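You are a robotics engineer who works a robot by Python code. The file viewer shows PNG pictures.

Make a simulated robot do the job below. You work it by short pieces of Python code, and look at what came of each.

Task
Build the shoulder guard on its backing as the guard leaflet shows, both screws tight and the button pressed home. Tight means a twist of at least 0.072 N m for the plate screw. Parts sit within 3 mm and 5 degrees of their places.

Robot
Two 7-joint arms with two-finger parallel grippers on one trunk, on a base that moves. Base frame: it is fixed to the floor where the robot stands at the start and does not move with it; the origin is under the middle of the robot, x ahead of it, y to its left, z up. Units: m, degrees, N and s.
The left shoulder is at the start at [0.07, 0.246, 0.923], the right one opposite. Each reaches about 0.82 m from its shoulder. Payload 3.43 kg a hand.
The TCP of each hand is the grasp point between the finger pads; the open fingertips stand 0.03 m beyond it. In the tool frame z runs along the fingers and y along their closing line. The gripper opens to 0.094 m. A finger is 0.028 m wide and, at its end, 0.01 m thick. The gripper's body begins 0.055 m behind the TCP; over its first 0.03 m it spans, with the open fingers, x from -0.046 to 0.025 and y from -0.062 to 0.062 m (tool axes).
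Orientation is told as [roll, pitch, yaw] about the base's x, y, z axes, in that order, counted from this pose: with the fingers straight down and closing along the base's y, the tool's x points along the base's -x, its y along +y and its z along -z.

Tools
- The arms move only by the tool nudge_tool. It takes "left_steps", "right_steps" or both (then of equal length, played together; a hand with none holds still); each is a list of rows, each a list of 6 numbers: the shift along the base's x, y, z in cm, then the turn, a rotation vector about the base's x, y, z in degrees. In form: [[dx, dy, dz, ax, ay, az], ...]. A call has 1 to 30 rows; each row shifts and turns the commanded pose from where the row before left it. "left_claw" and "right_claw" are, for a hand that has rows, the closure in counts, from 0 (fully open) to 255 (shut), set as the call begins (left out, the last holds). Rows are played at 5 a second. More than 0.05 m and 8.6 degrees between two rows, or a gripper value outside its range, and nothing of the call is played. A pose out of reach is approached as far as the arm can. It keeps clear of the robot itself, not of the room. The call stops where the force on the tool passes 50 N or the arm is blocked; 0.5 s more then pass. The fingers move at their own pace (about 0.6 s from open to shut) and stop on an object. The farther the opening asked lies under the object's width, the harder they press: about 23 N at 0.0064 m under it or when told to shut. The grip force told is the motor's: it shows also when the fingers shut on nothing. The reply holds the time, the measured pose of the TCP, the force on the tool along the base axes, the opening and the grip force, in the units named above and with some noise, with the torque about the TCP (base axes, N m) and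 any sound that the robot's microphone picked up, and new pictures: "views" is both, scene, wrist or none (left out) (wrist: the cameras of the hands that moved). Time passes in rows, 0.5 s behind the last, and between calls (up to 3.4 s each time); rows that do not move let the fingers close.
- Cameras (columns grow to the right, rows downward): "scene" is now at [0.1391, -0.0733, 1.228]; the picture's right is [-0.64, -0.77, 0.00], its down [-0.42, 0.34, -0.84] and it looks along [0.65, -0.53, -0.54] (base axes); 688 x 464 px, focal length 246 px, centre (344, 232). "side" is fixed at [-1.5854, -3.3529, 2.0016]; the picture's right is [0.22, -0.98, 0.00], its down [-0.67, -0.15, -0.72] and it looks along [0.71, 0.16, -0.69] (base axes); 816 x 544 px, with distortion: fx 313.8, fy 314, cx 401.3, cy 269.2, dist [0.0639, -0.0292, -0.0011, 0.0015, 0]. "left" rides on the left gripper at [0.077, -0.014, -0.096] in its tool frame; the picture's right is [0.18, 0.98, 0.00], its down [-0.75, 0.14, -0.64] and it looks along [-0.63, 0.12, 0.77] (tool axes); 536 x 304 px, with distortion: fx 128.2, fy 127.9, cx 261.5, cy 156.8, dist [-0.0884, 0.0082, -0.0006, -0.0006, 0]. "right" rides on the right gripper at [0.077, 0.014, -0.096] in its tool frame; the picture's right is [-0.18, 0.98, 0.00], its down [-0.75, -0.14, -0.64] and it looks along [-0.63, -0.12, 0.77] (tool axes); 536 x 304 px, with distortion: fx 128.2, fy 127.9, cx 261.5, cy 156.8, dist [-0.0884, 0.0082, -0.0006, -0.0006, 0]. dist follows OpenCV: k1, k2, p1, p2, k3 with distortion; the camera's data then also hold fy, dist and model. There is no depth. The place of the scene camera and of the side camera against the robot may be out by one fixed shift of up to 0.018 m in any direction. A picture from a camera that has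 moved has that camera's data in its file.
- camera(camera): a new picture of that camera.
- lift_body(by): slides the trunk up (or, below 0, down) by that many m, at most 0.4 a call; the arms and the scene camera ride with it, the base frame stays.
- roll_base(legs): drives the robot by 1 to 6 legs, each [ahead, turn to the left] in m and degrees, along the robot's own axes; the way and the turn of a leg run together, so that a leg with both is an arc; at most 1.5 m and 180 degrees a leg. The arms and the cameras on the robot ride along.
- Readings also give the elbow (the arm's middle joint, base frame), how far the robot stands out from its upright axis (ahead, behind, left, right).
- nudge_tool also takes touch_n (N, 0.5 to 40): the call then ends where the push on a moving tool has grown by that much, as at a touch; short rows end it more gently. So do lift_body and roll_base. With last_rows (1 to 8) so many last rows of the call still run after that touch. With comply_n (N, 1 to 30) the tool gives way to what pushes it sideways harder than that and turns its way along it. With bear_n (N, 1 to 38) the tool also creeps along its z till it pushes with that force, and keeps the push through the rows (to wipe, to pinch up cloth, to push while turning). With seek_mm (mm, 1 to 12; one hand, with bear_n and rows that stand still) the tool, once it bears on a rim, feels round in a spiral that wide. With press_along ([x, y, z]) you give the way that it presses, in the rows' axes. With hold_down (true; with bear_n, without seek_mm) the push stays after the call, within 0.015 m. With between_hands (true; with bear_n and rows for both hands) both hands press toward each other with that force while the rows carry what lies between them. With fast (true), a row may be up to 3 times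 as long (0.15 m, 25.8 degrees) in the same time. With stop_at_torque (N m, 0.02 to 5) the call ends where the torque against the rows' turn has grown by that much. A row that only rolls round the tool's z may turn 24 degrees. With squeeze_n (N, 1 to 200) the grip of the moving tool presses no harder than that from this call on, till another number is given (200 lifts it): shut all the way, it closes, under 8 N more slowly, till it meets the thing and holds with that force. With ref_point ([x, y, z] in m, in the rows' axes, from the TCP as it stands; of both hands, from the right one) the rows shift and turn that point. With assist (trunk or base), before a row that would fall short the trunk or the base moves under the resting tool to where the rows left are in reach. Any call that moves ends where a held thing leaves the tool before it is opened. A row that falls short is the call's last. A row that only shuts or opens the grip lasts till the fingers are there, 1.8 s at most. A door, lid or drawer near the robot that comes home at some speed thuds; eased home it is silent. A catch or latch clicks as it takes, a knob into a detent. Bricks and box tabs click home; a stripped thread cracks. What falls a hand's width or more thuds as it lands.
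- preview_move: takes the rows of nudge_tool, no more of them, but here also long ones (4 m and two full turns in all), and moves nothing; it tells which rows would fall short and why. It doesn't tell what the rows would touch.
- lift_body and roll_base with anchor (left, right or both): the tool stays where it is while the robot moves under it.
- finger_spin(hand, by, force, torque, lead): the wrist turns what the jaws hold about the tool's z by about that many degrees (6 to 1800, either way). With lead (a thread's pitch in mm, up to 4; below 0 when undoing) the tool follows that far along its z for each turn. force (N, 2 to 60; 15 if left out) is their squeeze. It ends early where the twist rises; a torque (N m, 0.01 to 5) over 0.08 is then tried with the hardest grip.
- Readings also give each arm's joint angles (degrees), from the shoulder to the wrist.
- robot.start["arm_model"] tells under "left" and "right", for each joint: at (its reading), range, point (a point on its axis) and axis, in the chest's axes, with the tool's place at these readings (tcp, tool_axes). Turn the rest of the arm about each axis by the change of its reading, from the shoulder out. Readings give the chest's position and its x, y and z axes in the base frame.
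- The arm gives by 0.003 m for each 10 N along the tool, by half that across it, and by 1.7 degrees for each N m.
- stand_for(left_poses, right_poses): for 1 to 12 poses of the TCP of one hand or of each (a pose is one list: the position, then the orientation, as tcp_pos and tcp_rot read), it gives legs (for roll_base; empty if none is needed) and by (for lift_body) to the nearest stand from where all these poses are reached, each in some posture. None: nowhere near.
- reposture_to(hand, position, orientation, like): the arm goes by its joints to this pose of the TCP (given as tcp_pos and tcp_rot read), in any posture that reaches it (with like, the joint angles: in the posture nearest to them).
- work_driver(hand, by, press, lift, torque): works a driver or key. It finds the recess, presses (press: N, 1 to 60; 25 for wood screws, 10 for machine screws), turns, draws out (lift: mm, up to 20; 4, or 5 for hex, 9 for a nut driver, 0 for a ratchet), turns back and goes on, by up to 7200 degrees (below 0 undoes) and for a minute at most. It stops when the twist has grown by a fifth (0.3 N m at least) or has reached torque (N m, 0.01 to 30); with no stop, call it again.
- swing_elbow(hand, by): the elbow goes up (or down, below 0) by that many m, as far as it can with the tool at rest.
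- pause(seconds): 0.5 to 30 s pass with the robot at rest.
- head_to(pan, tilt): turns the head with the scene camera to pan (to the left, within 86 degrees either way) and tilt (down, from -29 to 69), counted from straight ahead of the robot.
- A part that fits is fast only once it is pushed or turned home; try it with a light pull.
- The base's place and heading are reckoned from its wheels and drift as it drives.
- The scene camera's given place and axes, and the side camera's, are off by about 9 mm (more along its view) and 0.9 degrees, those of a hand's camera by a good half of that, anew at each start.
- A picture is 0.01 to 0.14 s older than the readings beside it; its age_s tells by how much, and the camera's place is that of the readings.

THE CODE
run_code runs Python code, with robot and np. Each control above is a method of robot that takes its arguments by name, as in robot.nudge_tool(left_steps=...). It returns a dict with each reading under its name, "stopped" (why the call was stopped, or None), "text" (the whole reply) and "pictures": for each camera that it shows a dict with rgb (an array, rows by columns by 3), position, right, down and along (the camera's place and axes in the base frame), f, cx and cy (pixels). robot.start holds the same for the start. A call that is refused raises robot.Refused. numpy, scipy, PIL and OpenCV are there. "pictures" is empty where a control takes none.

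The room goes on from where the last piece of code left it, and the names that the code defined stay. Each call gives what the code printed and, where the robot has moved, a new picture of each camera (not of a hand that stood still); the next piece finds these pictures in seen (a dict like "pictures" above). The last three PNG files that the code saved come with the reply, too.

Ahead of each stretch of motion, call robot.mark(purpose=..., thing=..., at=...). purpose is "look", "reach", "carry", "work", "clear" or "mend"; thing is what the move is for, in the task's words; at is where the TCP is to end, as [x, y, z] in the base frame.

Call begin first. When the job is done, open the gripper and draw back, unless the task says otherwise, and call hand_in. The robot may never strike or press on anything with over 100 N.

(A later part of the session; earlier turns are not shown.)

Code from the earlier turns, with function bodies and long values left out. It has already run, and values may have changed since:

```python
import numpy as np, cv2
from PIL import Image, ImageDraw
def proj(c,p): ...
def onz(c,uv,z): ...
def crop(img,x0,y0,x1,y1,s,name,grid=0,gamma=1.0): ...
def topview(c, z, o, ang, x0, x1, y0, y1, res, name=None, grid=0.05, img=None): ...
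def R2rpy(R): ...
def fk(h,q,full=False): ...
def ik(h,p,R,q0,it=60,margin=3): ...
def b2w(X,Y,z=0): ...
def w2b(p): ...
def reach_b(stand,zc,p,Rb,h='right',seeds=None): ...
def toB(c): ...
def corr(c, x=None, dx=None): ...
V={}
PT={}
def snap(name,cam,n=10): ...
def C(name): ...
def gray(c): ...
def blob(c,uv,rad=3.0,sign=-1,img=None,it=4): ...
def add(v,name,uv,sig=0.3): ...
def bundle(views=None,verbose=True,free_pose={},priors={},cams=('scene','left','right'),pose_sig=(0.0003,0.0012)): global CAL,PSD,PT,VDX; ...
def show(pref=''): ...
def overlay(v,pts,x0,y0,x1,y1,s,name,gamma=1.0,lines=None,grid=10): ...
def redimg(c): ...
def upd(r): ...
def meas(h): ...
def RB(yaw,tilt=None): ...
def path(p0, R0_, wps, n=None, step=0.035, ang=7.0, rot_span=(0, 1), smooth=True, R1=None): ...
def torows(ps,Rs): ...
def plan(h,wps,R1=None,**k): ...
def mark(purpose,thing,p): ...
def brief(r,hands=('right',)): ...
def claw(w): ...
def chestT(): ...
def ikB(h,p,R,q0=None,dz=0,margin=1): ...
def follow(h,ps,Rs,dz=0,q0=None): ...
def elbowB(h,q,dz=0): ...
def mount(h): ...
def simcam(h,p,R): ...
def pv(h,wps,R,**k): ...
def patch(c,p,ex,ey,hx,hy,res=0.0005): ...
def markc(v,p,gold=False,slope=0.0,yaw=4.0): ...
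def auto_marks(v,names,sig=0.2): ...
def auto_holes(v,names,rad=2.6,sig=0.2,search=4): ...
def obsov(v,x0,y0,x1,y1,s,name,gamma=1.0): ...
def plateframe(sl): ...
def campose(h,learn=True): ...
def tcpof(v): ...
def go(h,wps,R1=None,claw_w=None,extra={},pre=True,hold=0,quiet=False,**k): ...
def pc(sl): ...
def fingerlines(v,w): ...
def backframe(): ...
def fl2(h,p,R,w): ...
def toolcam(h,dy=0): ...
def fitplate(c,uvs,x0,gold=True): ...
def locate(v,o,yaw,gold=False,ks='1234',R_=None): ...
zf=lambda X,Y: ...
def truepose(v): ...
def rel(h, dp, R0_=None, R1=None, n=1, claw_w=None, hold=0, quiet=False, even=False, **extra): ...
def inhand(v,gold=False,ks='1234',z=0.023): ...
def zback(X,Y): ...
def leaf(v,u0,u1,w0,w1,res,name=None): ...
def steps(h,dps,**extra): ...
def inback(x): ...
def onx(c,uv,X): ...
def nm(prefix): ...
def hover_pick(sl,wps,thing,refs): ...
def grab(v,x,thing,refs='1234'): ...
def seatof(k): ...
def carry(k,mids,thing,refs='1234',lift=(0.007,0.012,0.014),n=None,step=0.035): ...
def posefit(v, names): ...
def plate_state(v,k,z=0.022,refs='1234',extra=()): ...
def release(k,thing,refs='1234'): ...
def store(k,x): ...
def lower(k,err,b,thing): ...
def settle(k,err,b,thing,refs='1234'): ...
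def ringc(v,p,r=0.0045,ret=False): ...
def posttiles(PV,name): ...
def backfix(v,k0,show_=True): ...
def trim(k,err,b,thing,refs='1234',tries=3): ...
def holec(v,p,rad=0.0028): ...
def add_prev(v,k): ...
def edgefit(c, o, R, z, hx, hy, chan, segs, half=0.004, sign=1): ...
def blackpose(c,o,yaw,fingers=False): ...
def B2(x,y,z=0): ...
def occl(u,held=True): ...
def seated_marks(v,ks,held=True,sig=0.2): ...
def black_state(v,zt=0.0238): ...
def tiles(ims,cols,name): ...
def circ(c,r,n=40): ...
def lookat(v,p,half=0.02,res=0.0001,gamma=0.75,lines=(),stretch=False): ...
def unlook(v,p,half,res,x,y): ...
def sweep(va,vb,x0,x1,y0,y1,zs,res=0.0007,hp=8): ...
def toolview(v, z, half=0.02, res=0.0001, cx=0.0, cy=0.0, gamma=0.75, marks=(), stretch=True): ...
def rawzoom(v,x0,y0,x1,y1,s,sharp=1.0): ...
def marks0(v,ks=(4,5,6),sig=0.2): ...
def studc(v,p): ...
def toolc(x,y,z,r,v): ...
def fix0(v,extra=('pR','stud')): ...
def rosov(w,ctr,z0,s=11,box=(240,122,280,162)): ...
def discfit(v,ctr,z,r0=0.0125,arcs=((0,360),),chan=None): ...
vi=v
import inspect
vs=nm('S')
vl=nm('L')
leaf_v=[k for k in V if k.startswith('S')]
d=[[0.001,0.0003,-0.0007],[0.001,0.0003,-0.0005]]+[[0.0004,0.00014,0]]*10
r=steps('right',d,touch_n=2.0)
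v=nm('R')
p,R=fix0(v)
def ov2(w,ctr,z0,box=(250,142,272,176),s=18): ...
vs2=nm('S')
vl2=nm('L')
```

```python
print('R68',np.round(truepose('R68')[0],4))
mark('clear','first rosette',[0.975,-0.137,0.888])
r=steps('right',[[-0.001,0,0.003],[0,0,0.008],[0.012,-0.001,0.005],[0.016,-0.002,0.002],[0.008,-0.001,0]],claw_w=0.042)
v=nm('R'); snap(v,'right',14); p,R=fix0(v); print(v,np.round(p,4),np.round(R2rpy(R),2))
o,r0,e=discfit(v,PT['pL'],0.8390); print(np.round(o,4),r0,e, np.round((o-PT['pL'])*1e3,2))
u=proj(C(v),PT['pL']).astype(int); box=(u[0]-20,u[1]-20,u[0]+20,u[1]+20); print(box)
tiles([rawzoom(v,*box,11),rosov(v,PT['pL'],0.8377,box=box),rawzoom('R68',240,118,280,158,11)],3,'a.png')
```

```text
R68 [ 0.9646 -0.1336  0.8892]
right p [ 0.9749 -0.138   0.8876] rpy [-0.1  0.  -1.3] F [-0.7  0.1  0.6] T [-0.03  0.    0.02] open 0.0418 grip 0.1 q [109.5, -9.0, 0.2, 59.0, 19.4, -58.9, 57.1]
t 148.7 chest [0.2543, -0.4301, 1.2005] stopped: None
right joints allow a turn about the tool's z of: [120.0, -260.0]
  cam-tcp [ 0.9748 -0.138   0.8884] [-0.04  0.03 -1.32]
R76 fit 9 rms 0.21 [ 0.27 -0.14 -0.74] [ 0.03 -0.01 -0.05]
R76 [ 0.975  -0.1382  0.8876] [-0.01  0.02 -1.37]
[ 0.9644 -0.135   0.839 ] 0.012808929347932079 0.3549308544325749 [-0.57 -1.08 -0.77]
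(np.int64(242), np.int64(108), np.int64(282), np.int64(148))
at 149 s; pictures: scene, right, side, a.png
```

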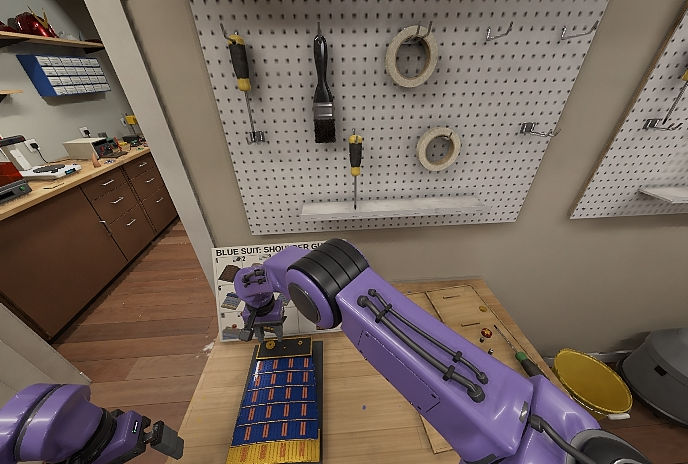

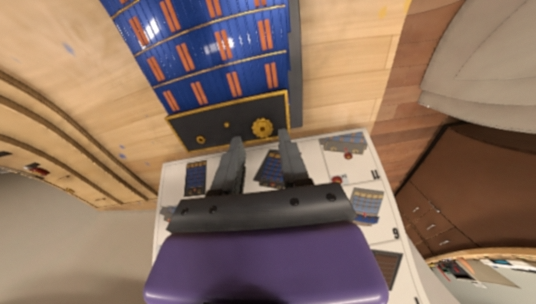

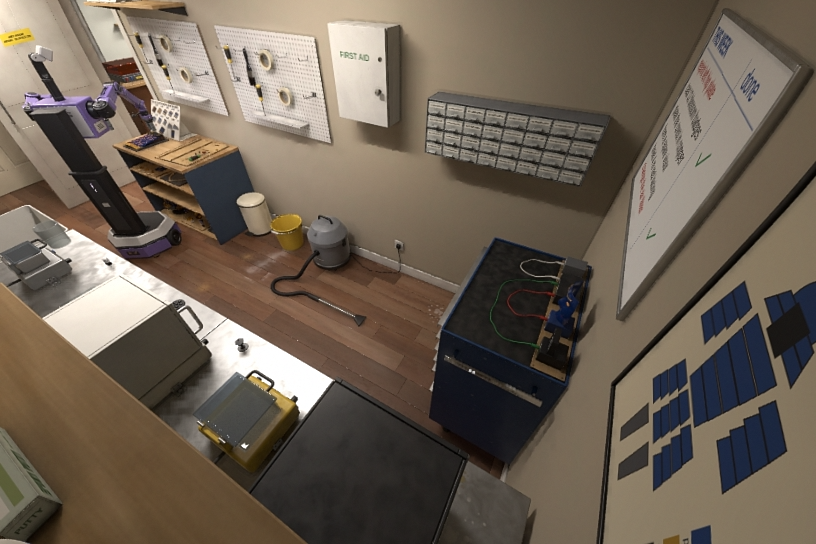

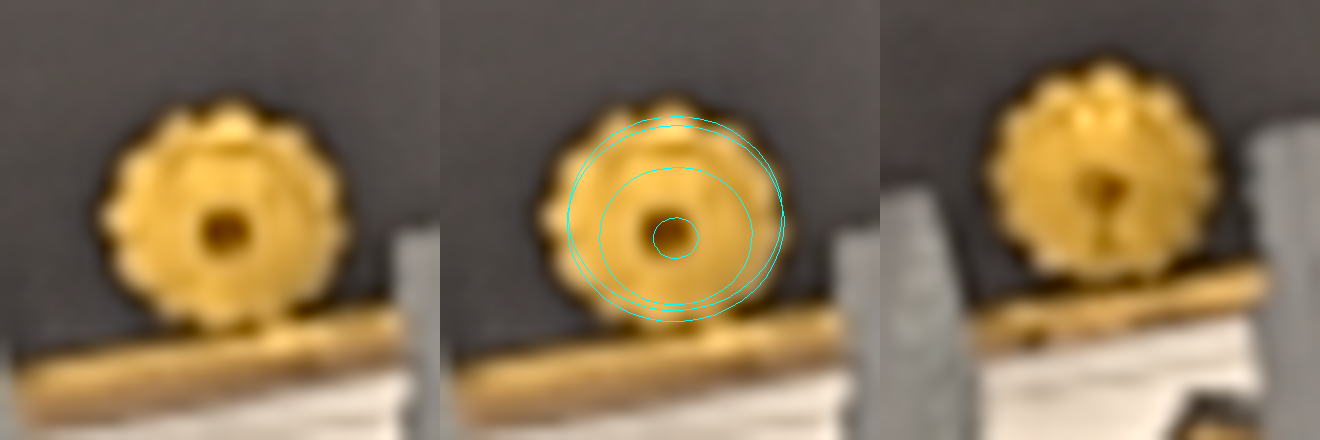

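```python
vA=v
mark('reach','second rosette',[1.058,-0.844,0.8173])
r=steps('right',[[0.001,-0.012,0.001],[0.002,-0.028,0.002],[0.002,-0.028,0.002],[0.001,-0.014,0.001]])
v=nm('R'); snap(v,'right',14); p,R=fix0(v); print(v,np.round(p,4),np.round(R2rpy(R),2))
vB=v
for z in (0.838,0.839,0.840,0.841,0.842):
    print(z,[ (np.round((o-PT['pL'])[:2]*1e3,2),round(r0*1e3,2),round(e,2)) for o,r0,e in (discfit(w,PT['pL'],z) for w in (vA,vB))])
u=proj(C(v),PT['pL']).astype(int); box=(u[0]-20,u[1]-20,u[0]+20,u[1]+20); print(box)
u=proj(C(v),PT['pR']).astype(int); box2=(u[0]-20,u[1]-20,u[0]+20,u[1]+20)
tiles([rawzoom(v,*box,11),rosov(v,PT['pL'],0.8377,box=box),rawzoom(v,*box2,11)],3,'a.png')
```

```text
right p [ 0.9793 -0.2201  0.8955] rpy [ 0.1  0.  -1.3] F [ 0.4  0.6 -0.3] T [0.02 0.02 0.02] open 0.0418 grip 0.0 q [118.7, -2.2, -1.4, 77.2, 16.2, -48.3, 46.3]
t 150.0 chest [0.2543, -0.4303, 1.2005] stopped: None
right joints allow a turn about the tool's z of: [140.0, -260.0]
  cam-tcp [ 0.9797 -0.2197  0.8946] [ 0.09  0.06 -1.31]
R77 fit 7 rms 0.10 [ 0.68 -0.1  -1.36] [-0.02 -0.02 -0.03]
R77 [ 0.9804 -0.2198  0.8933] [ 0.08  0.04 -1.33]
0.838 [(array([-0.07, -1.19]), np.float64(12.9), np.float64(0.36)), (array([-0.21,  0.54]), np.float64(12.95), np.float64(0.42))]
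0.839 [(array([-0.57, -1.08]), np.float64(12.81), np.float64(0.35)), (array([-0.65,  0.09]), np.float64(12.86), np.float64(0.42))]
0.84 [(array([-1.06, -0.98]), np.float64(12.73), np.float64(0.36)), (array([-1.09, -0.35]), np.float64(12.78), np.float64(0.42))]
0.841 [(array([-1.55, -0.88]), np.float64(12.63), np.float64(0.35)), (array([-1.52, -0.8 ]), np.float64(12.69), np.float64(0.41))]
0.842 [(array([-2.05, -0.77]), np.float64(12.55), np.float64(0.35)), (array([-1.95, -1.25]), np.float64(12.61), np.float64(0.41))]
(np.int64(308), np.int64(89), np.int64(348), np.int64(129))
at 150 s; pictures: scene, right, side, a.png
```

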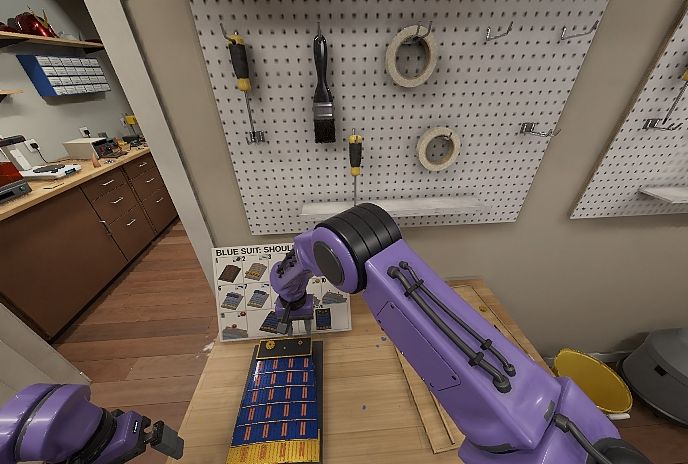

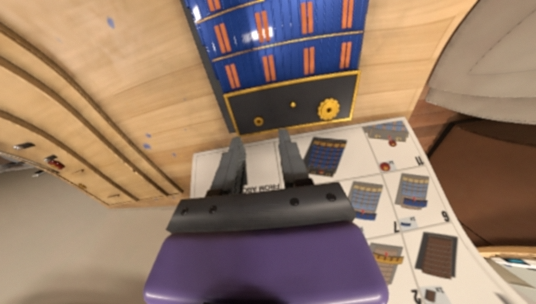

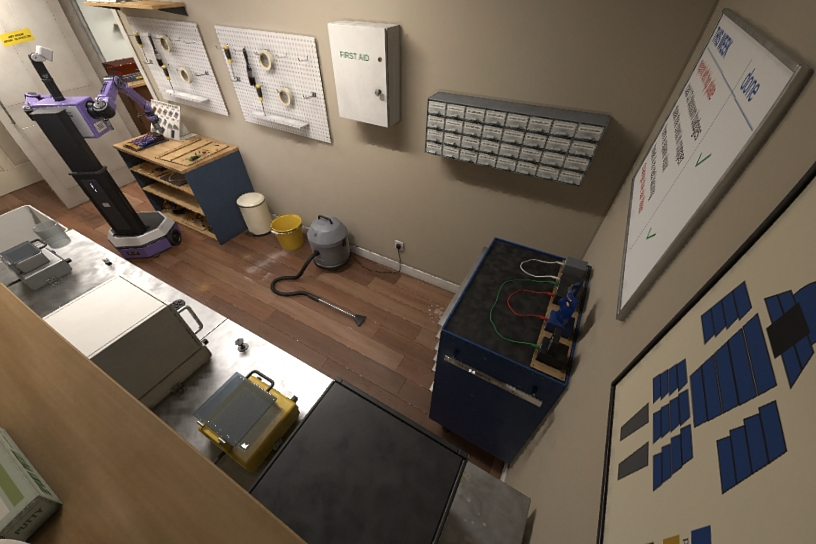

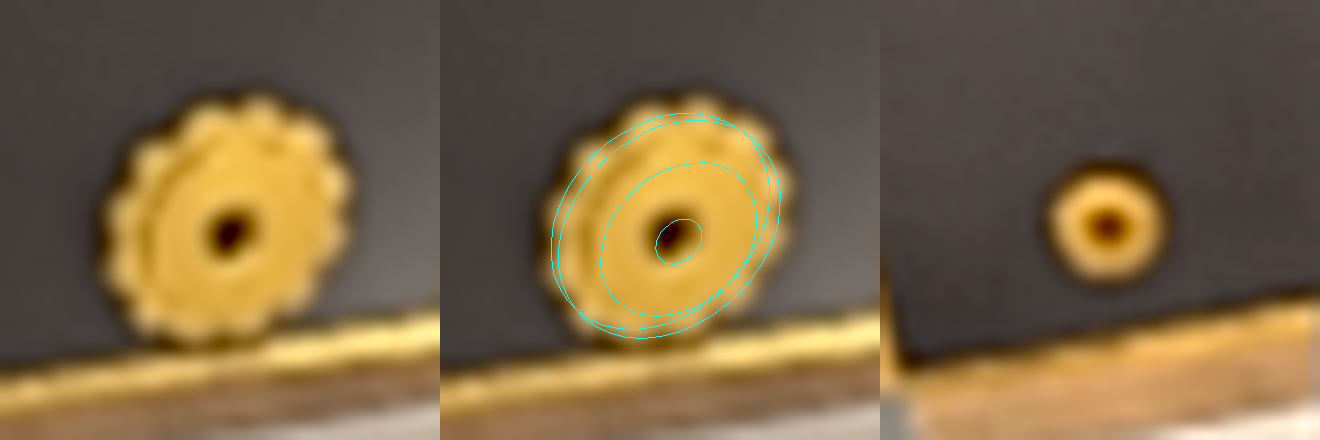

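```python
PT['ros1']=np.array([0.9634,-0.13475,0.8411])
r=go('right',[[0.975,-0.40,0.915],[0.99,-0.70,0.92],[1.045,-0.838,0.925]],RB(94,0),claw_w=0.042)
v=nm('R'); snap(v,'right',14); p,R=tcpof(v); print(v,np.round(p,4),np.round(R2rpy(R),2))
topview(C(v),0.789,np.array([1.0,-0.83]),0,-0.12,0.12,-0.09,0.09,0.00025,'a.png',0.02)
```

```text
Traceback (most recent call last):
  File "code89", line 2, in <module>
    r=go('right',[[0.975,-0.40,0.915],[0.99,-0.70,0.92],[1.045,-0.838,0.925]],RB(94,0),claw_w=0.042)
                                                                              ~~^^^^^^
ValueError: Expected `rot_vec` to have shape (3,) or (N, 3), got ()
at 150 s; pictures: none, as the robot has not moved
```

```python
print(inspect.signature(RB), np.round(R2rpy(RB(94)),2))
r=go('right',[[0.975,-0.40,0.915],[0.99,-0.70,0.92],[1.045,-0.838,0.925]],RB(94),claw_w=0.042)
v=nm('R'); snap(v,'right',14); p,R=tcpof(v); print(v,np.round(p,4),np.round(R2rpy(R),2))
topview(C(v),0.789,np.array([1.0,-0.83]),0,-0.12,0.12,-0.09,0.09,0.00025,'a.png',0.02)
```

```text
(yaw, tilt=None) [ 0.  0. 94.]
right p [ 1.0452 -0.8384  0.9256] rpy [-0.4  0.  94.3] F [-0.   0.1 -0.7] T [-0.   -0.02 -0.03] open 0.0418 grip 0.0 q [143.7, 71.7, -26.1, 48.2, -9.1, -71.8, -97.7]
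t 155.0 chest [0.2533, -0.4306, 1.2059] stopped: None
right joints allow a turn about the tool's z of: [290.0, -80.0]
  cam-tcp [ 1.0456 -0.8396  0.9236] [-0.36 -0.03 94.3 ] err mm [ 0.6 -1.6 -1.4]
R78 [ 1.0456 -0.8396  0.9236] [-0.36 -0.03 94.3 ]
at 155 s; pictures: scene, right, side, a.png
```

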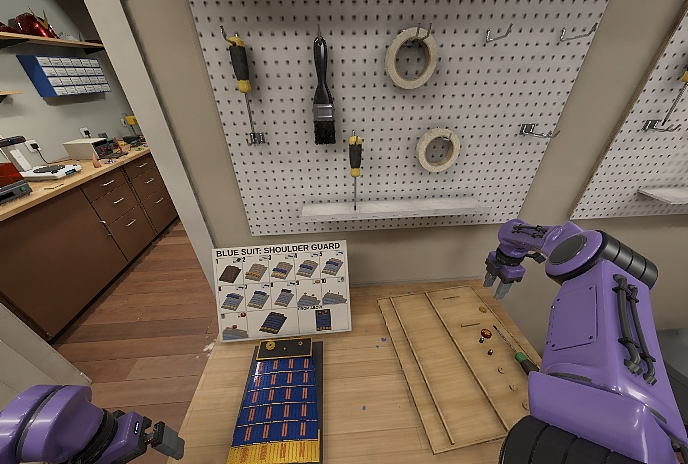

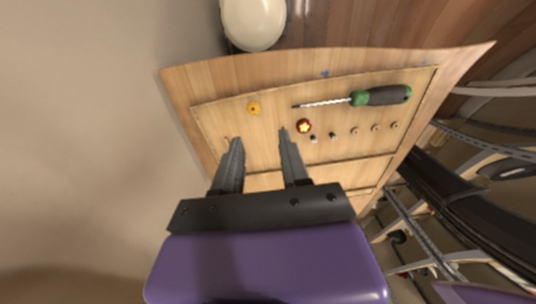

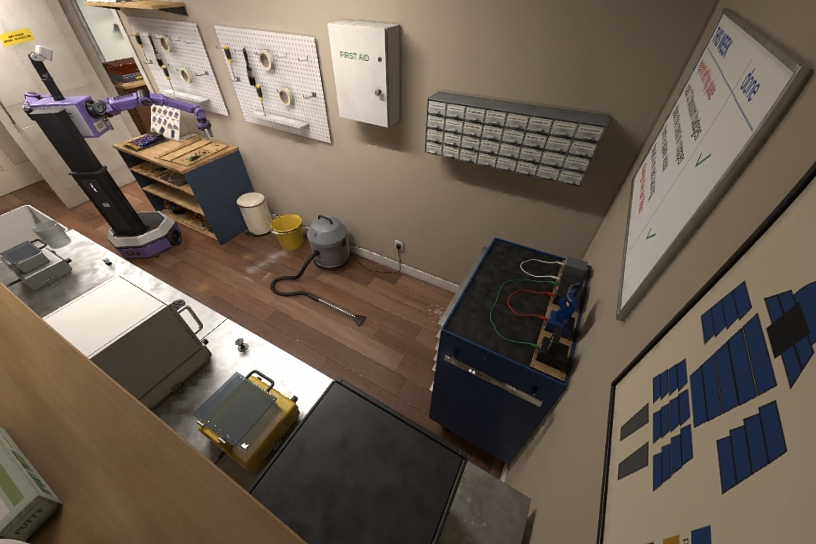

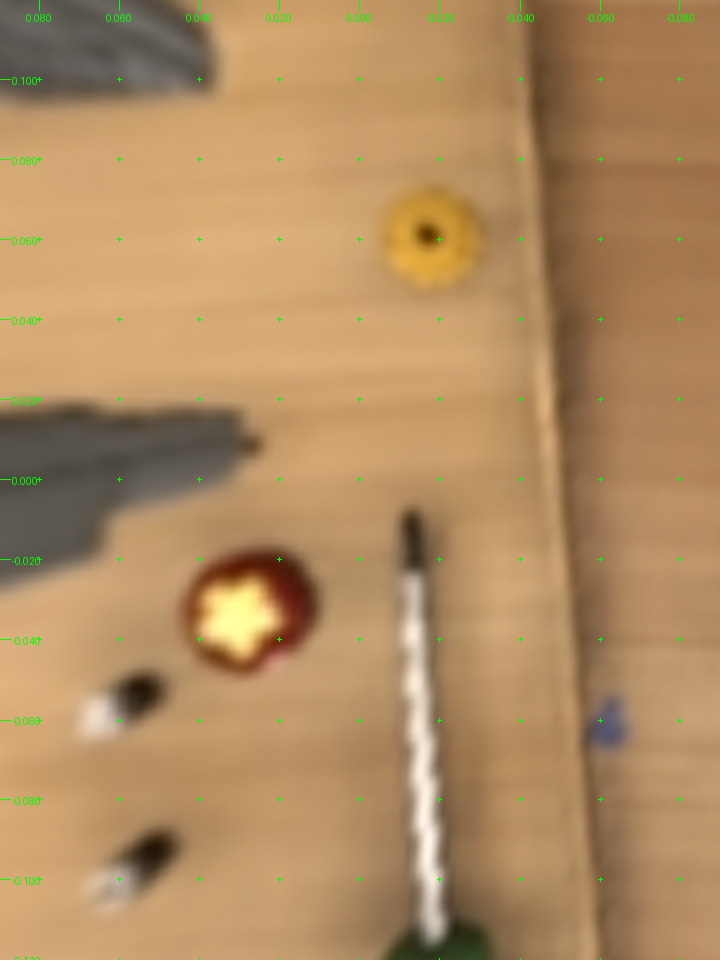

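```python
v78=v
r=robot.lift_body(by=-0.07); brief(r,('right','left'))
v=nm('R'); snap(v,'right',14); p,R=tcpof(v); print(v,np.round(p,4),np.round(R2rpy(R),2))
topview(C(v),0.789,np.array([1.0,-0.83]),0,-0.12,0.12,-0.09,0.09,0.00025,'a.png',0.02)
for z in (0.786,0.788,0.790):
    out=[]
    for w in (v78,v):
        c=C(w); ch=(c['rgbf'][...,0]-c['rgbf'][...,2])/(c['rgbf'][...,0]+1)*255
        o,r0,e=discfit(w,[1.0605,-0.848],z,chan=ch); out.append((np.round(o[:2],4),round(r0*1e3,2),round(e,2)))
    print(z,out)
u=proj(C(v),[1.0605,-0.848,0.789]).astype(int); box=(u[0]-20,u[1]-20,u[0]+20,u[1]+20); rawzoom(v,*box,12).save('b.png')
```

```text
right p [ 1.0452 -0.8392  0.8544] rpy [-0.5  0.1 94.2] F [0.4 0.3 0.6] T [ 0.01  0.   -0.02] open 0.0418 grip 0.0 q [142.8, 71.5, -26.0, 48.2, -8.3, -71.4, -98.0]
left p [0.7002 0.0311 0.8707] rpy [-9.4  3.4 19.6] F [-0.1 -0.2  0.6] T [-0.01 -0.01 -0.02] open 0.0941 grip 0.1 q [98.4, 38.7, 67.3, 98.6, 81.1, 80.3, -162.1]
t 156.4 chest [0.2532, -0.431, 1.137] stopped: None
R79 [ 1.0461 -0.8385  0.8549] [-0.39  0.2  94.13]
0.786 [(array([ 1.061 , -0.8469]), np.float64(12.73), np.float64(0.19)), (array([ 1.061, -0.846]), np.float64(12.58), np.float64(0.26))]
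0.788 [(array([ 1.0608, -0.8475]), np.float64(12.6), np.float64(0.2)), (array([ 1.0607, -0.8469]), np.float64(12.42), np.float64(0.25))]
0.79 [(array([ 1.0606, -0.8482]), np.float64(12.47), np.float64(0.2)), (array([ 1.0604, -0.8478]), np.float64(12.26), np.float64(0.25))]
at 156 s; pictures: scene, right, left, side, a.png, b.png
```

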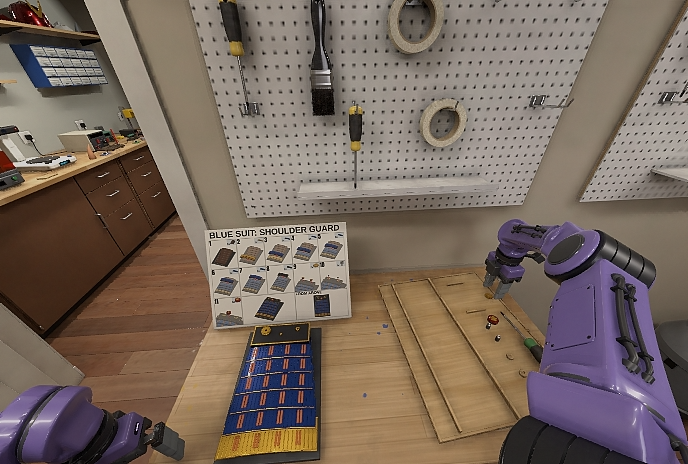

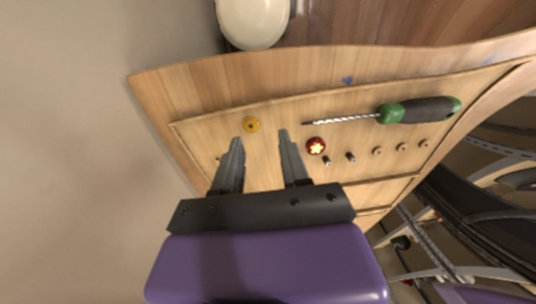

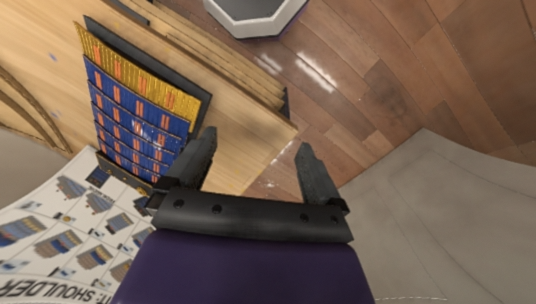

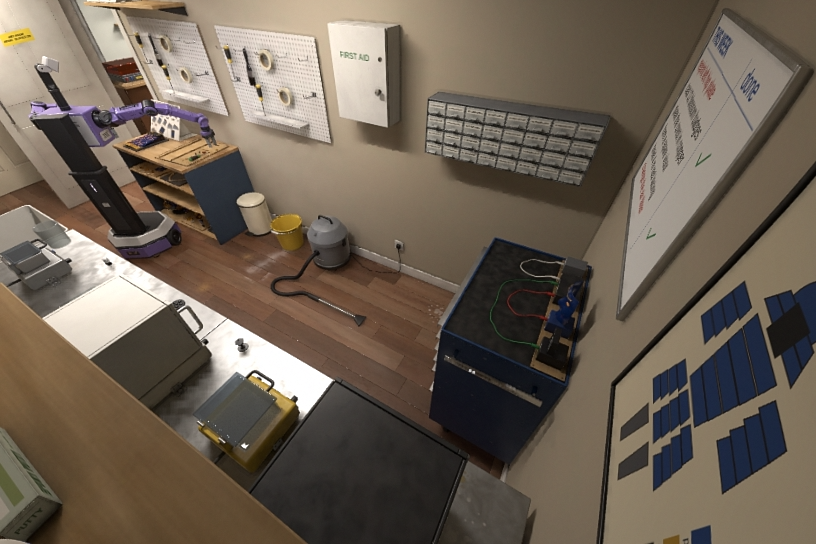

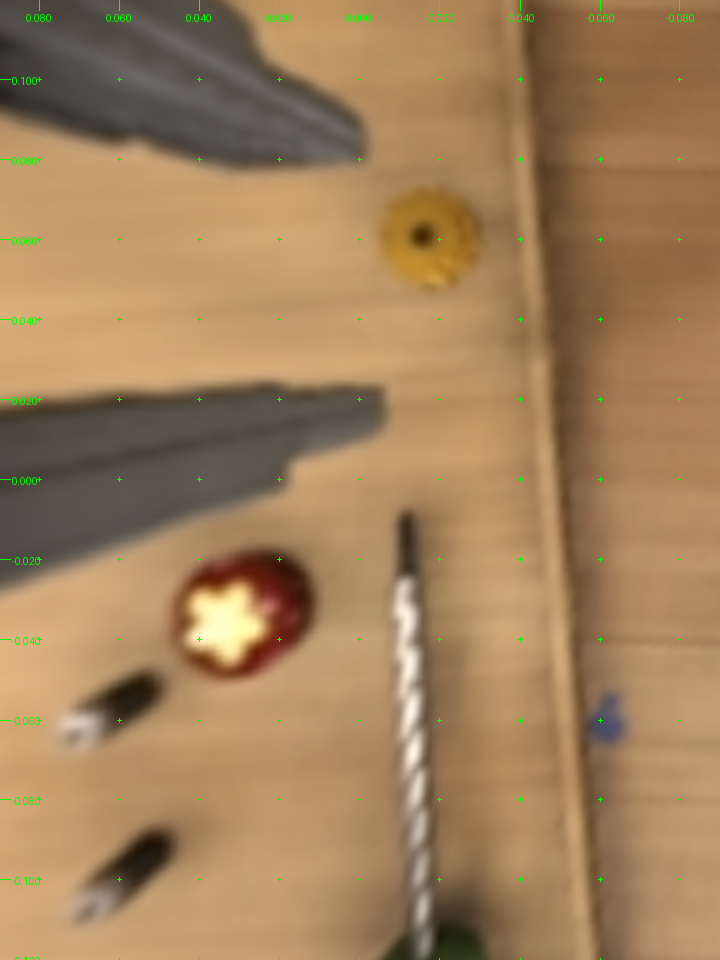

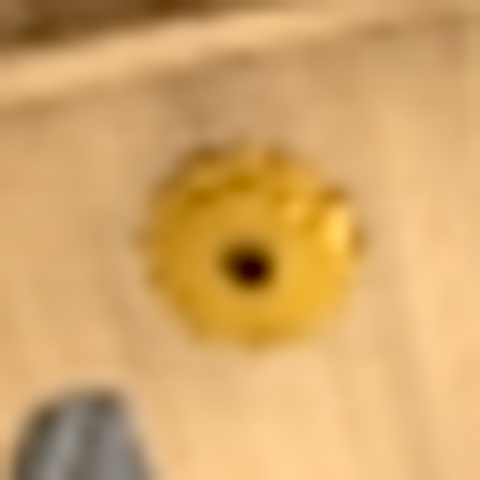

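```python
v79=v
mark('reach','second rosette',[1.0600,-0.8470,0.8178])
d=[[0.005,-0.003,-0.005,0.2,-0.05,0],[0.006,-0.0035,-0.010,0.2,-0.05,0],[0.003,-0.0015,-0.010],[0.0003,0,-0.006]]
r=steps('right',d,claw_w=0.037)
v=nm('R'); snap(v,'right',14); p,R=tcpof(v); print(v,np.round(p,4),np.round(R2rpy(R),2))
def gch(c): return (c['rgbf'][...,0]-c['rgbf'][...,2])/(c['rgbf'][...,0]+1)*255
o,r0,e=discfit(v,[1.0605,-0.847],0.788,chan=gch(C(v))); print(np.round(o,4),r0,e,'tool',np.round(R.T@(o-p)*1e3,2))
tiles([rawzoom(v,235,122,285,172,9),toolview(v,p[2]-0.789,0.0225)],2,'a.png')
```

```text
right p [ 1.0585 -0.8467  0.8242] rpy [-0.5 -0.5 94.2] F [ 0.5 -0.3  0.8] T [-0.05 -0.   -0.01] open 0.0367 grip 0.1 q [106.4, 72.7, 3.4, 32.1, 0.8, -76.0, -101.8]
t 157.7 chest [0.2536, -0.4312, 1.137] stopped: None
right joints allow a turn about the tool's z of: [280.0, -70.0]
  cam-tcp [ 1.059  -0.8464  0.8233] [-0.52 -0.48 94.31]
R80 [ 1.059  -0.8464  0.8233] [-0.52 -0.48 94.31]
[ 1.0586 -0.8467  0.788 ] 0.013467451496815316 0.5616376953785599 tool [ 0.59  0.74 35.28]
at 158 s; pictures: scene, right, side, a.png
```

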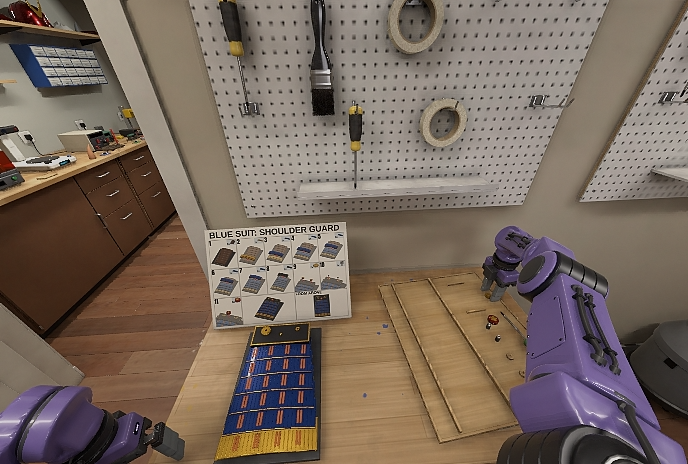

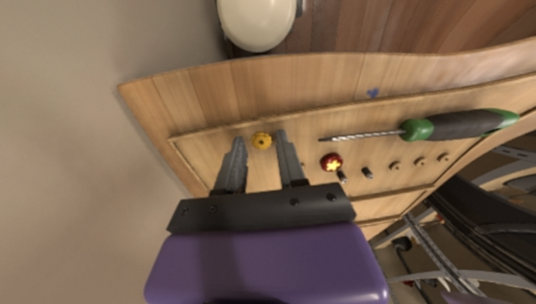

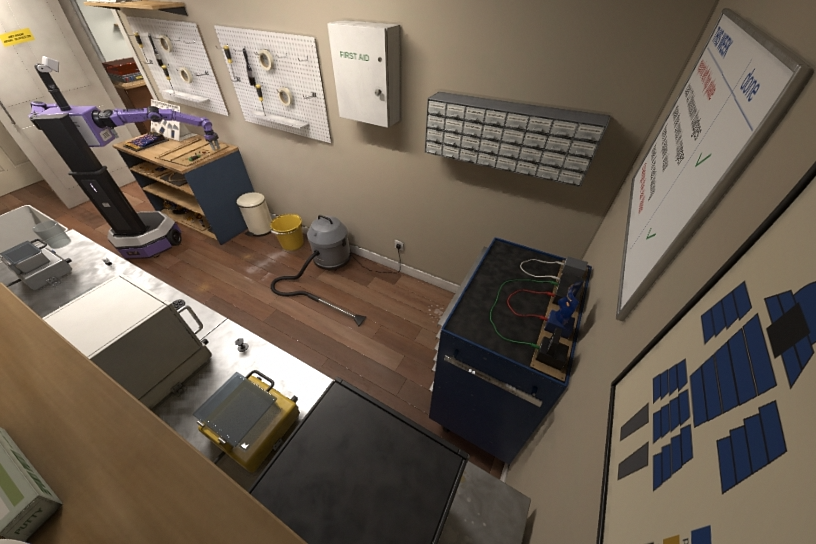

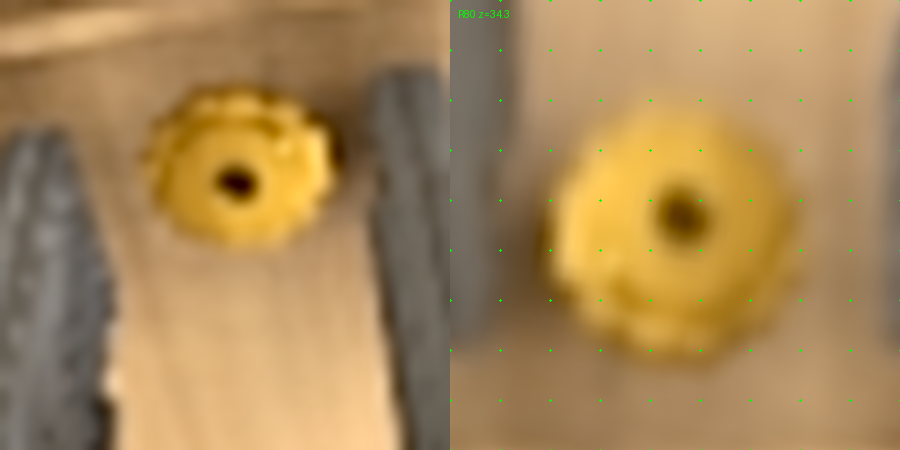

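```python
d=[[-0.0005,-0.0005,-0.002,0.3,0.3,0],[0,0,-0.0012,0.2,0.2,0]]+[[0,0,-0.0005]]*10
r=steps('right',d,touch_n=2.0)
v=nm('R'); snap(v,'right',14); p,R=tcpof(v); print(v,np.round(p,4),np.round(R2rpy(R),2))
tiles([rawzoom(v,235,122,285,172,9),toolview(v,0.0308-0.002,0.0225)],2,'a.png')
```

```text
right p [ 1.0594 -0.8477  0.8187] rpy [-0.  -0.9 94.3] F [-0.7 -0.1  1.5] T [ 0.    0.02 -0.01] open 0.0367 grip 0.1 q [98.6, 71.8, 7.8, 28.4, 5.4, -77.9, -102.7]
t 160.4 chest [0.2534, -0.4309, 1.137] stopped: stopped in row 11 (right hand): the force on the tool changed by as much as was asked; the commanded pose now lies on the row's line, as far along as the tool got
right joints allow a turn about the tool's z of: [280.0, -70.0]
stopped in row 11 (right hand): the force on the tool changed by as much as was asked; the commanded pose now lies on the row's line, as far along as the tool got
  cam-tcp [ 1.0583 -0.8476  0.817 ] [-0.06 -1.   94.26]
R81 [ 1.0583 -0.8476  0.817 ] [-0.06 -1.   94.26]
at 160 s; pictures: scene, right, side, a.png
```

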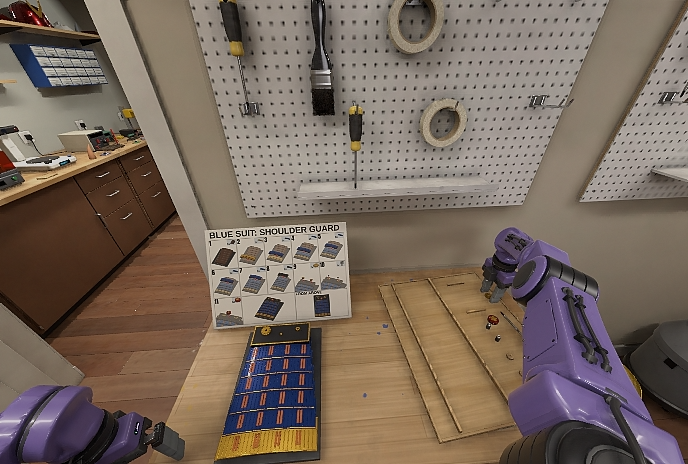

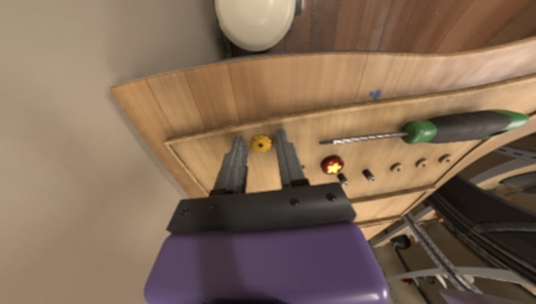

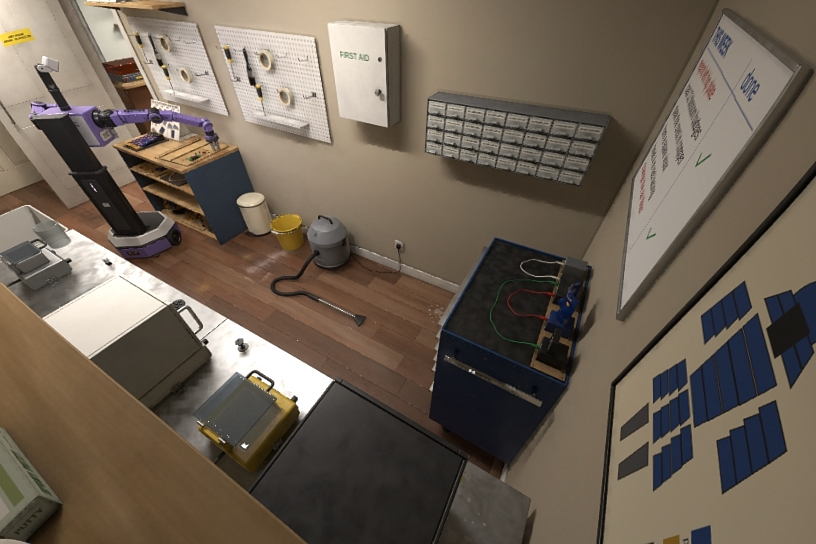

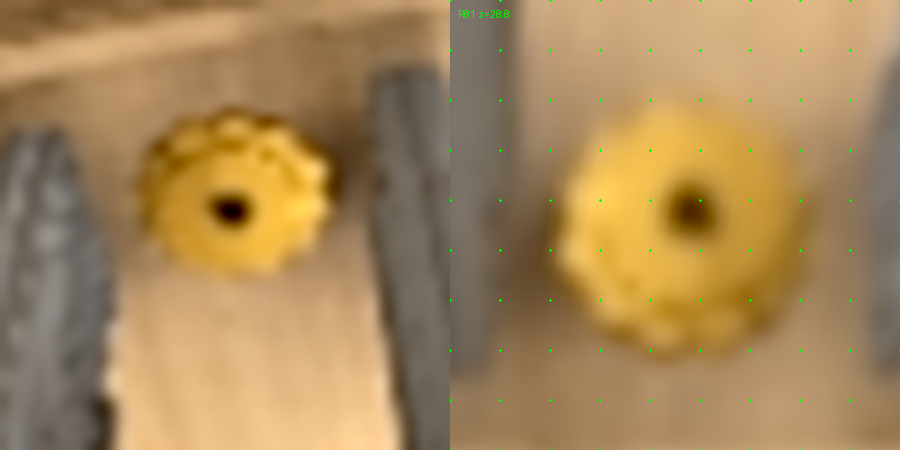

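```python
r=steps('right',[[0,0,0.0001]],claw_w=0)
v=nm('R'); snap(v,'right',14); p,R=tcpof(v); print(v,np.round(p,4),np.round(R2rpy(R),2))
tiles([rawzoom(v,235,122,285,172,9),toolview(v,0.0308-0.002,0.0225),rawzoom('R67',235,122,285,172,9)],3,'a.png')
```

```text
right p [ 1.0594 -0.8478  0.8187] rpy [-0.  -0.9 94.3] F [-0.4  0.4  0.8] T [0.   0.   0.01] open 0.0233 grip 23.1 q [98.4, 71.8, 7.9, 28.2, 5.6, -78.0, -102.7]
t 160.9 chest [0.2535, -0.4309, 1.137] stopped: None
right joints allow a turn about the tool's z of: [280.0, -70.0]
  cam-tcp [ 1.0584 -0.8477  0.817 ] [-0.03 -0.99 94.24]
R82 [ 1.0584 -0.8477  0.817 ] [-0.03 -0.99 94.24]
at 161 s; pictures: scene, right, side, a.png
```

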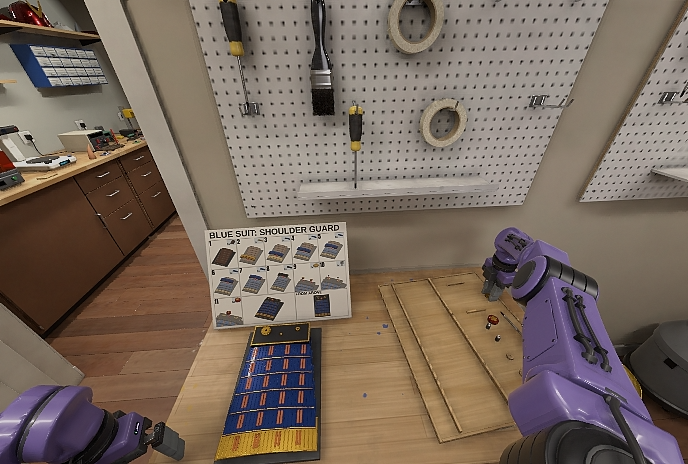

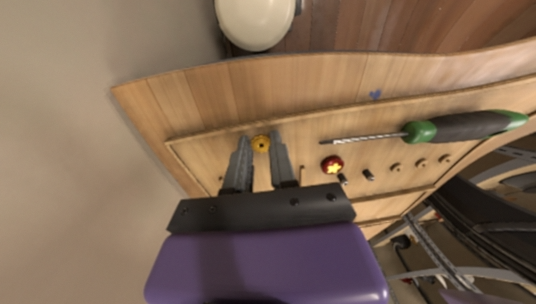

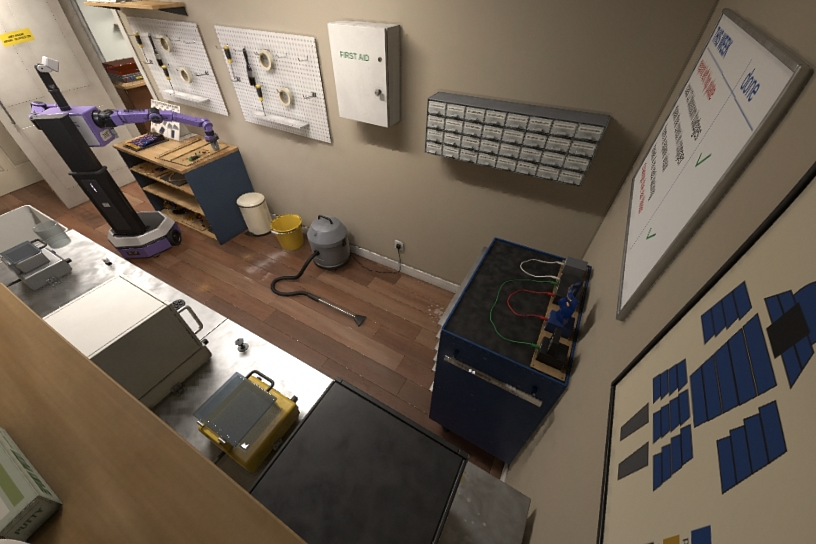

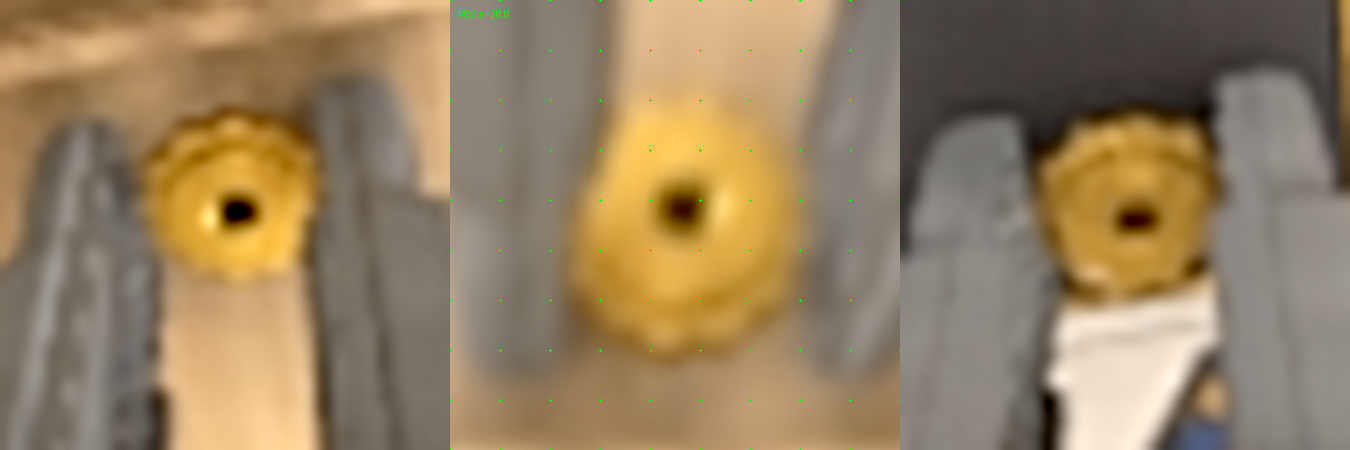

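```python
def toolcam(v):
    p,R=tcpof(v); c=dict(corr(V[v]))
    c['position']=R.T@(c['position']-p)
    for k in ('right','down','along'): c[k]=R.T@np.array(c[k])
    return c
def edgepts(c,ch,o,z,angs,r0=0.0125,w=0.004):
    out=[]
    for t in np.radians(angs):
        s=np.arange(r0-w,r0+w,0.00005); pts=np.r_[o[:2],z]+np.outer(s,[np.cos(t),np.sin(t),0]); uv=proj(c,pts).astype(np.float32)
        f=cv2.remap(ch.astype(np.float32),uv[None,:,0],uv[None,:,1],cv2.INTER_CUBIC)[0]
        th=(f[:30].mean()+f[-20:].mean())/2; k=len(f)-1-np.argmax(f[::-1]>th); out.append(s[k])
    return np.array(out)
for w in ('R81','R82'):
    c=toolcam(w); print(np.round(c['position'],4))
    ch=gch(c); o=np.array([0,-0.0007])
    angs=np.arange(0,360,15)
    print(w,np.round(edgepts(c,ch,o,0.0308,angs)*1e3,1))
    g=c['rgbf'].sum(-1); sub=g[141:150,257:266]; wgt=np.clip(np.percentile(sub,50)*0.8-sub,0,None); yy,xx=np.mgrid[141:150,257:266]
    uv=np.array([(wgt*xx).sum(),(wgt*yy).sum()])/wgt.sum(); print('hole px',np.round(uv,2),[np.round(onz(c,uv,z)*1e3,2) for z in (0.0258,0.027,0.028)])
def nrm(a): 
    lo,hi=np.percentile(a,[1,99]); return np.clip((a-lo)/(hi-lo),0,1)
ims=[]
for w in ('R81','R82'):
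    a=gch(V[w])[125:165,240:280]; ims.append(Image.fromarray((255*nrm(cv2.resize(a,None,fx=12,fy=12,interpolation=cv2.INTER_CUBIC))).astype(np.uint8)).convert('RGB'))
tiles(ims,2,'a.png')
```

```text
[ 0.0828  0.0162 -0.097 ]
R81 [12.2 12.7 12.5 12.9 13.1 14.2 14.1 13.9 13.5 12.6 13.2 13.2 13.3 13.6 13.4 13.5 13.4 13.8 13.2 13.1 12.5 12.7 12.6 12.5]
hole px [260.07 144.87] [array([ 0.78, -1.32, 25.8 ]), array([-0.02, -1.49, 27.  ]), array([-0.69, -1.64, 28.  ])]
[ 0.0828  0.0162 -0.097 ]
R82 [12.7 13.  12.9 13.4 13.2 12.2 11.8 11.9 11.9 12.8 14.  13.1 13.8 13.7 13.3 13.8 13.8 13.2 12.9 12.9 13.3 12.7 12.4 12.6]
hole px [261.06 144.95] [array([ 0.45, -0.22, 25.8 ]), array([-0.36, -0.38, 27.  ]), array([-1.03, -0.52, 28.  ])]
at 161 s; pictures: a.png
```

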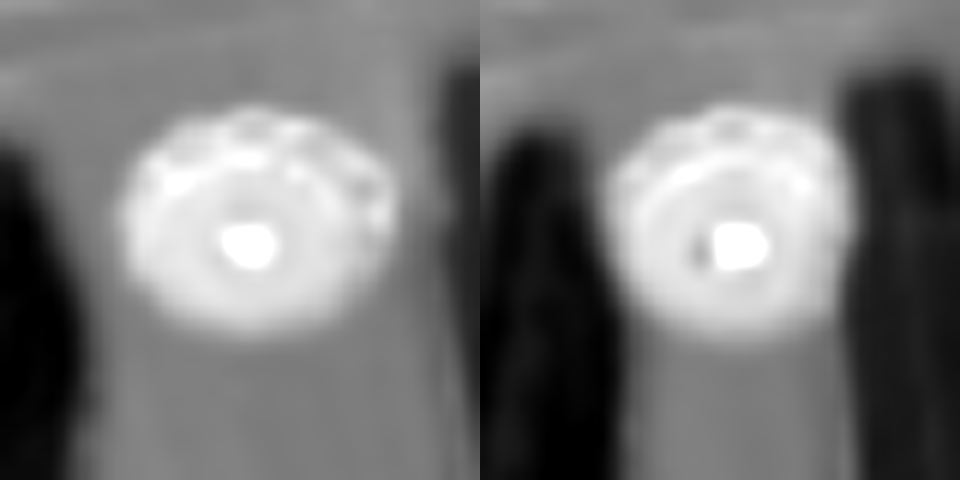

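```python
mark('carry','second rosette',[0.9629,-0.2188,0.8690])
r=go('right',[[1.056,-0.846,0.845],[1.02,-0.77,0.895],[0.975,-0.55,0.91],[0.963,-0.33,0.908],[0.9629,-0.2188,0.899]],RB(-1.4),rot_span=(0.1,0.9),hold=1)
v=nm('R'); snap(v,'right',14); p,R=fix0(v); print(v,np.round(p,4),np.round(R2rpy(R),2))
tiles([rawzoom(v,235,112,285,162,9),toolview(v,0.0308-0.0013,0.0225)],2,'a.png')
```

```text
right p [ 0.9633 -0.2173  0.9002] rpy [ 0.2 -0.2 -1.7] F [-0.2  0.1  0.4] T [ 0.02 -0.02  0.  ] open 0.0233 grip 22.6 q [129.8, -12.7, -9.6, 84.8, 36.1, -55.3, 38.8]
t 166.7 chest [0.2535, -0.4307, 1.1365] stopped: None
right joints allow a turn about the tool's z of: [50.0, -270.0]
  cam-tcp [ 0.9633 -0.2163  0.8988] [ 0.27 -0.19 -1.55] err mm [ 0.4  2.5 -0.2]
R83 fit 9 rms 0.12 [ 0.3  -0.47 -0.12] [-0.02 -0.   -0.04]
R83 [ 0.9636 -0.2168  0.8987] [ 0.26 -0.19 -1.59]
at 167 s; pictures: scene, right, side, a.png
```

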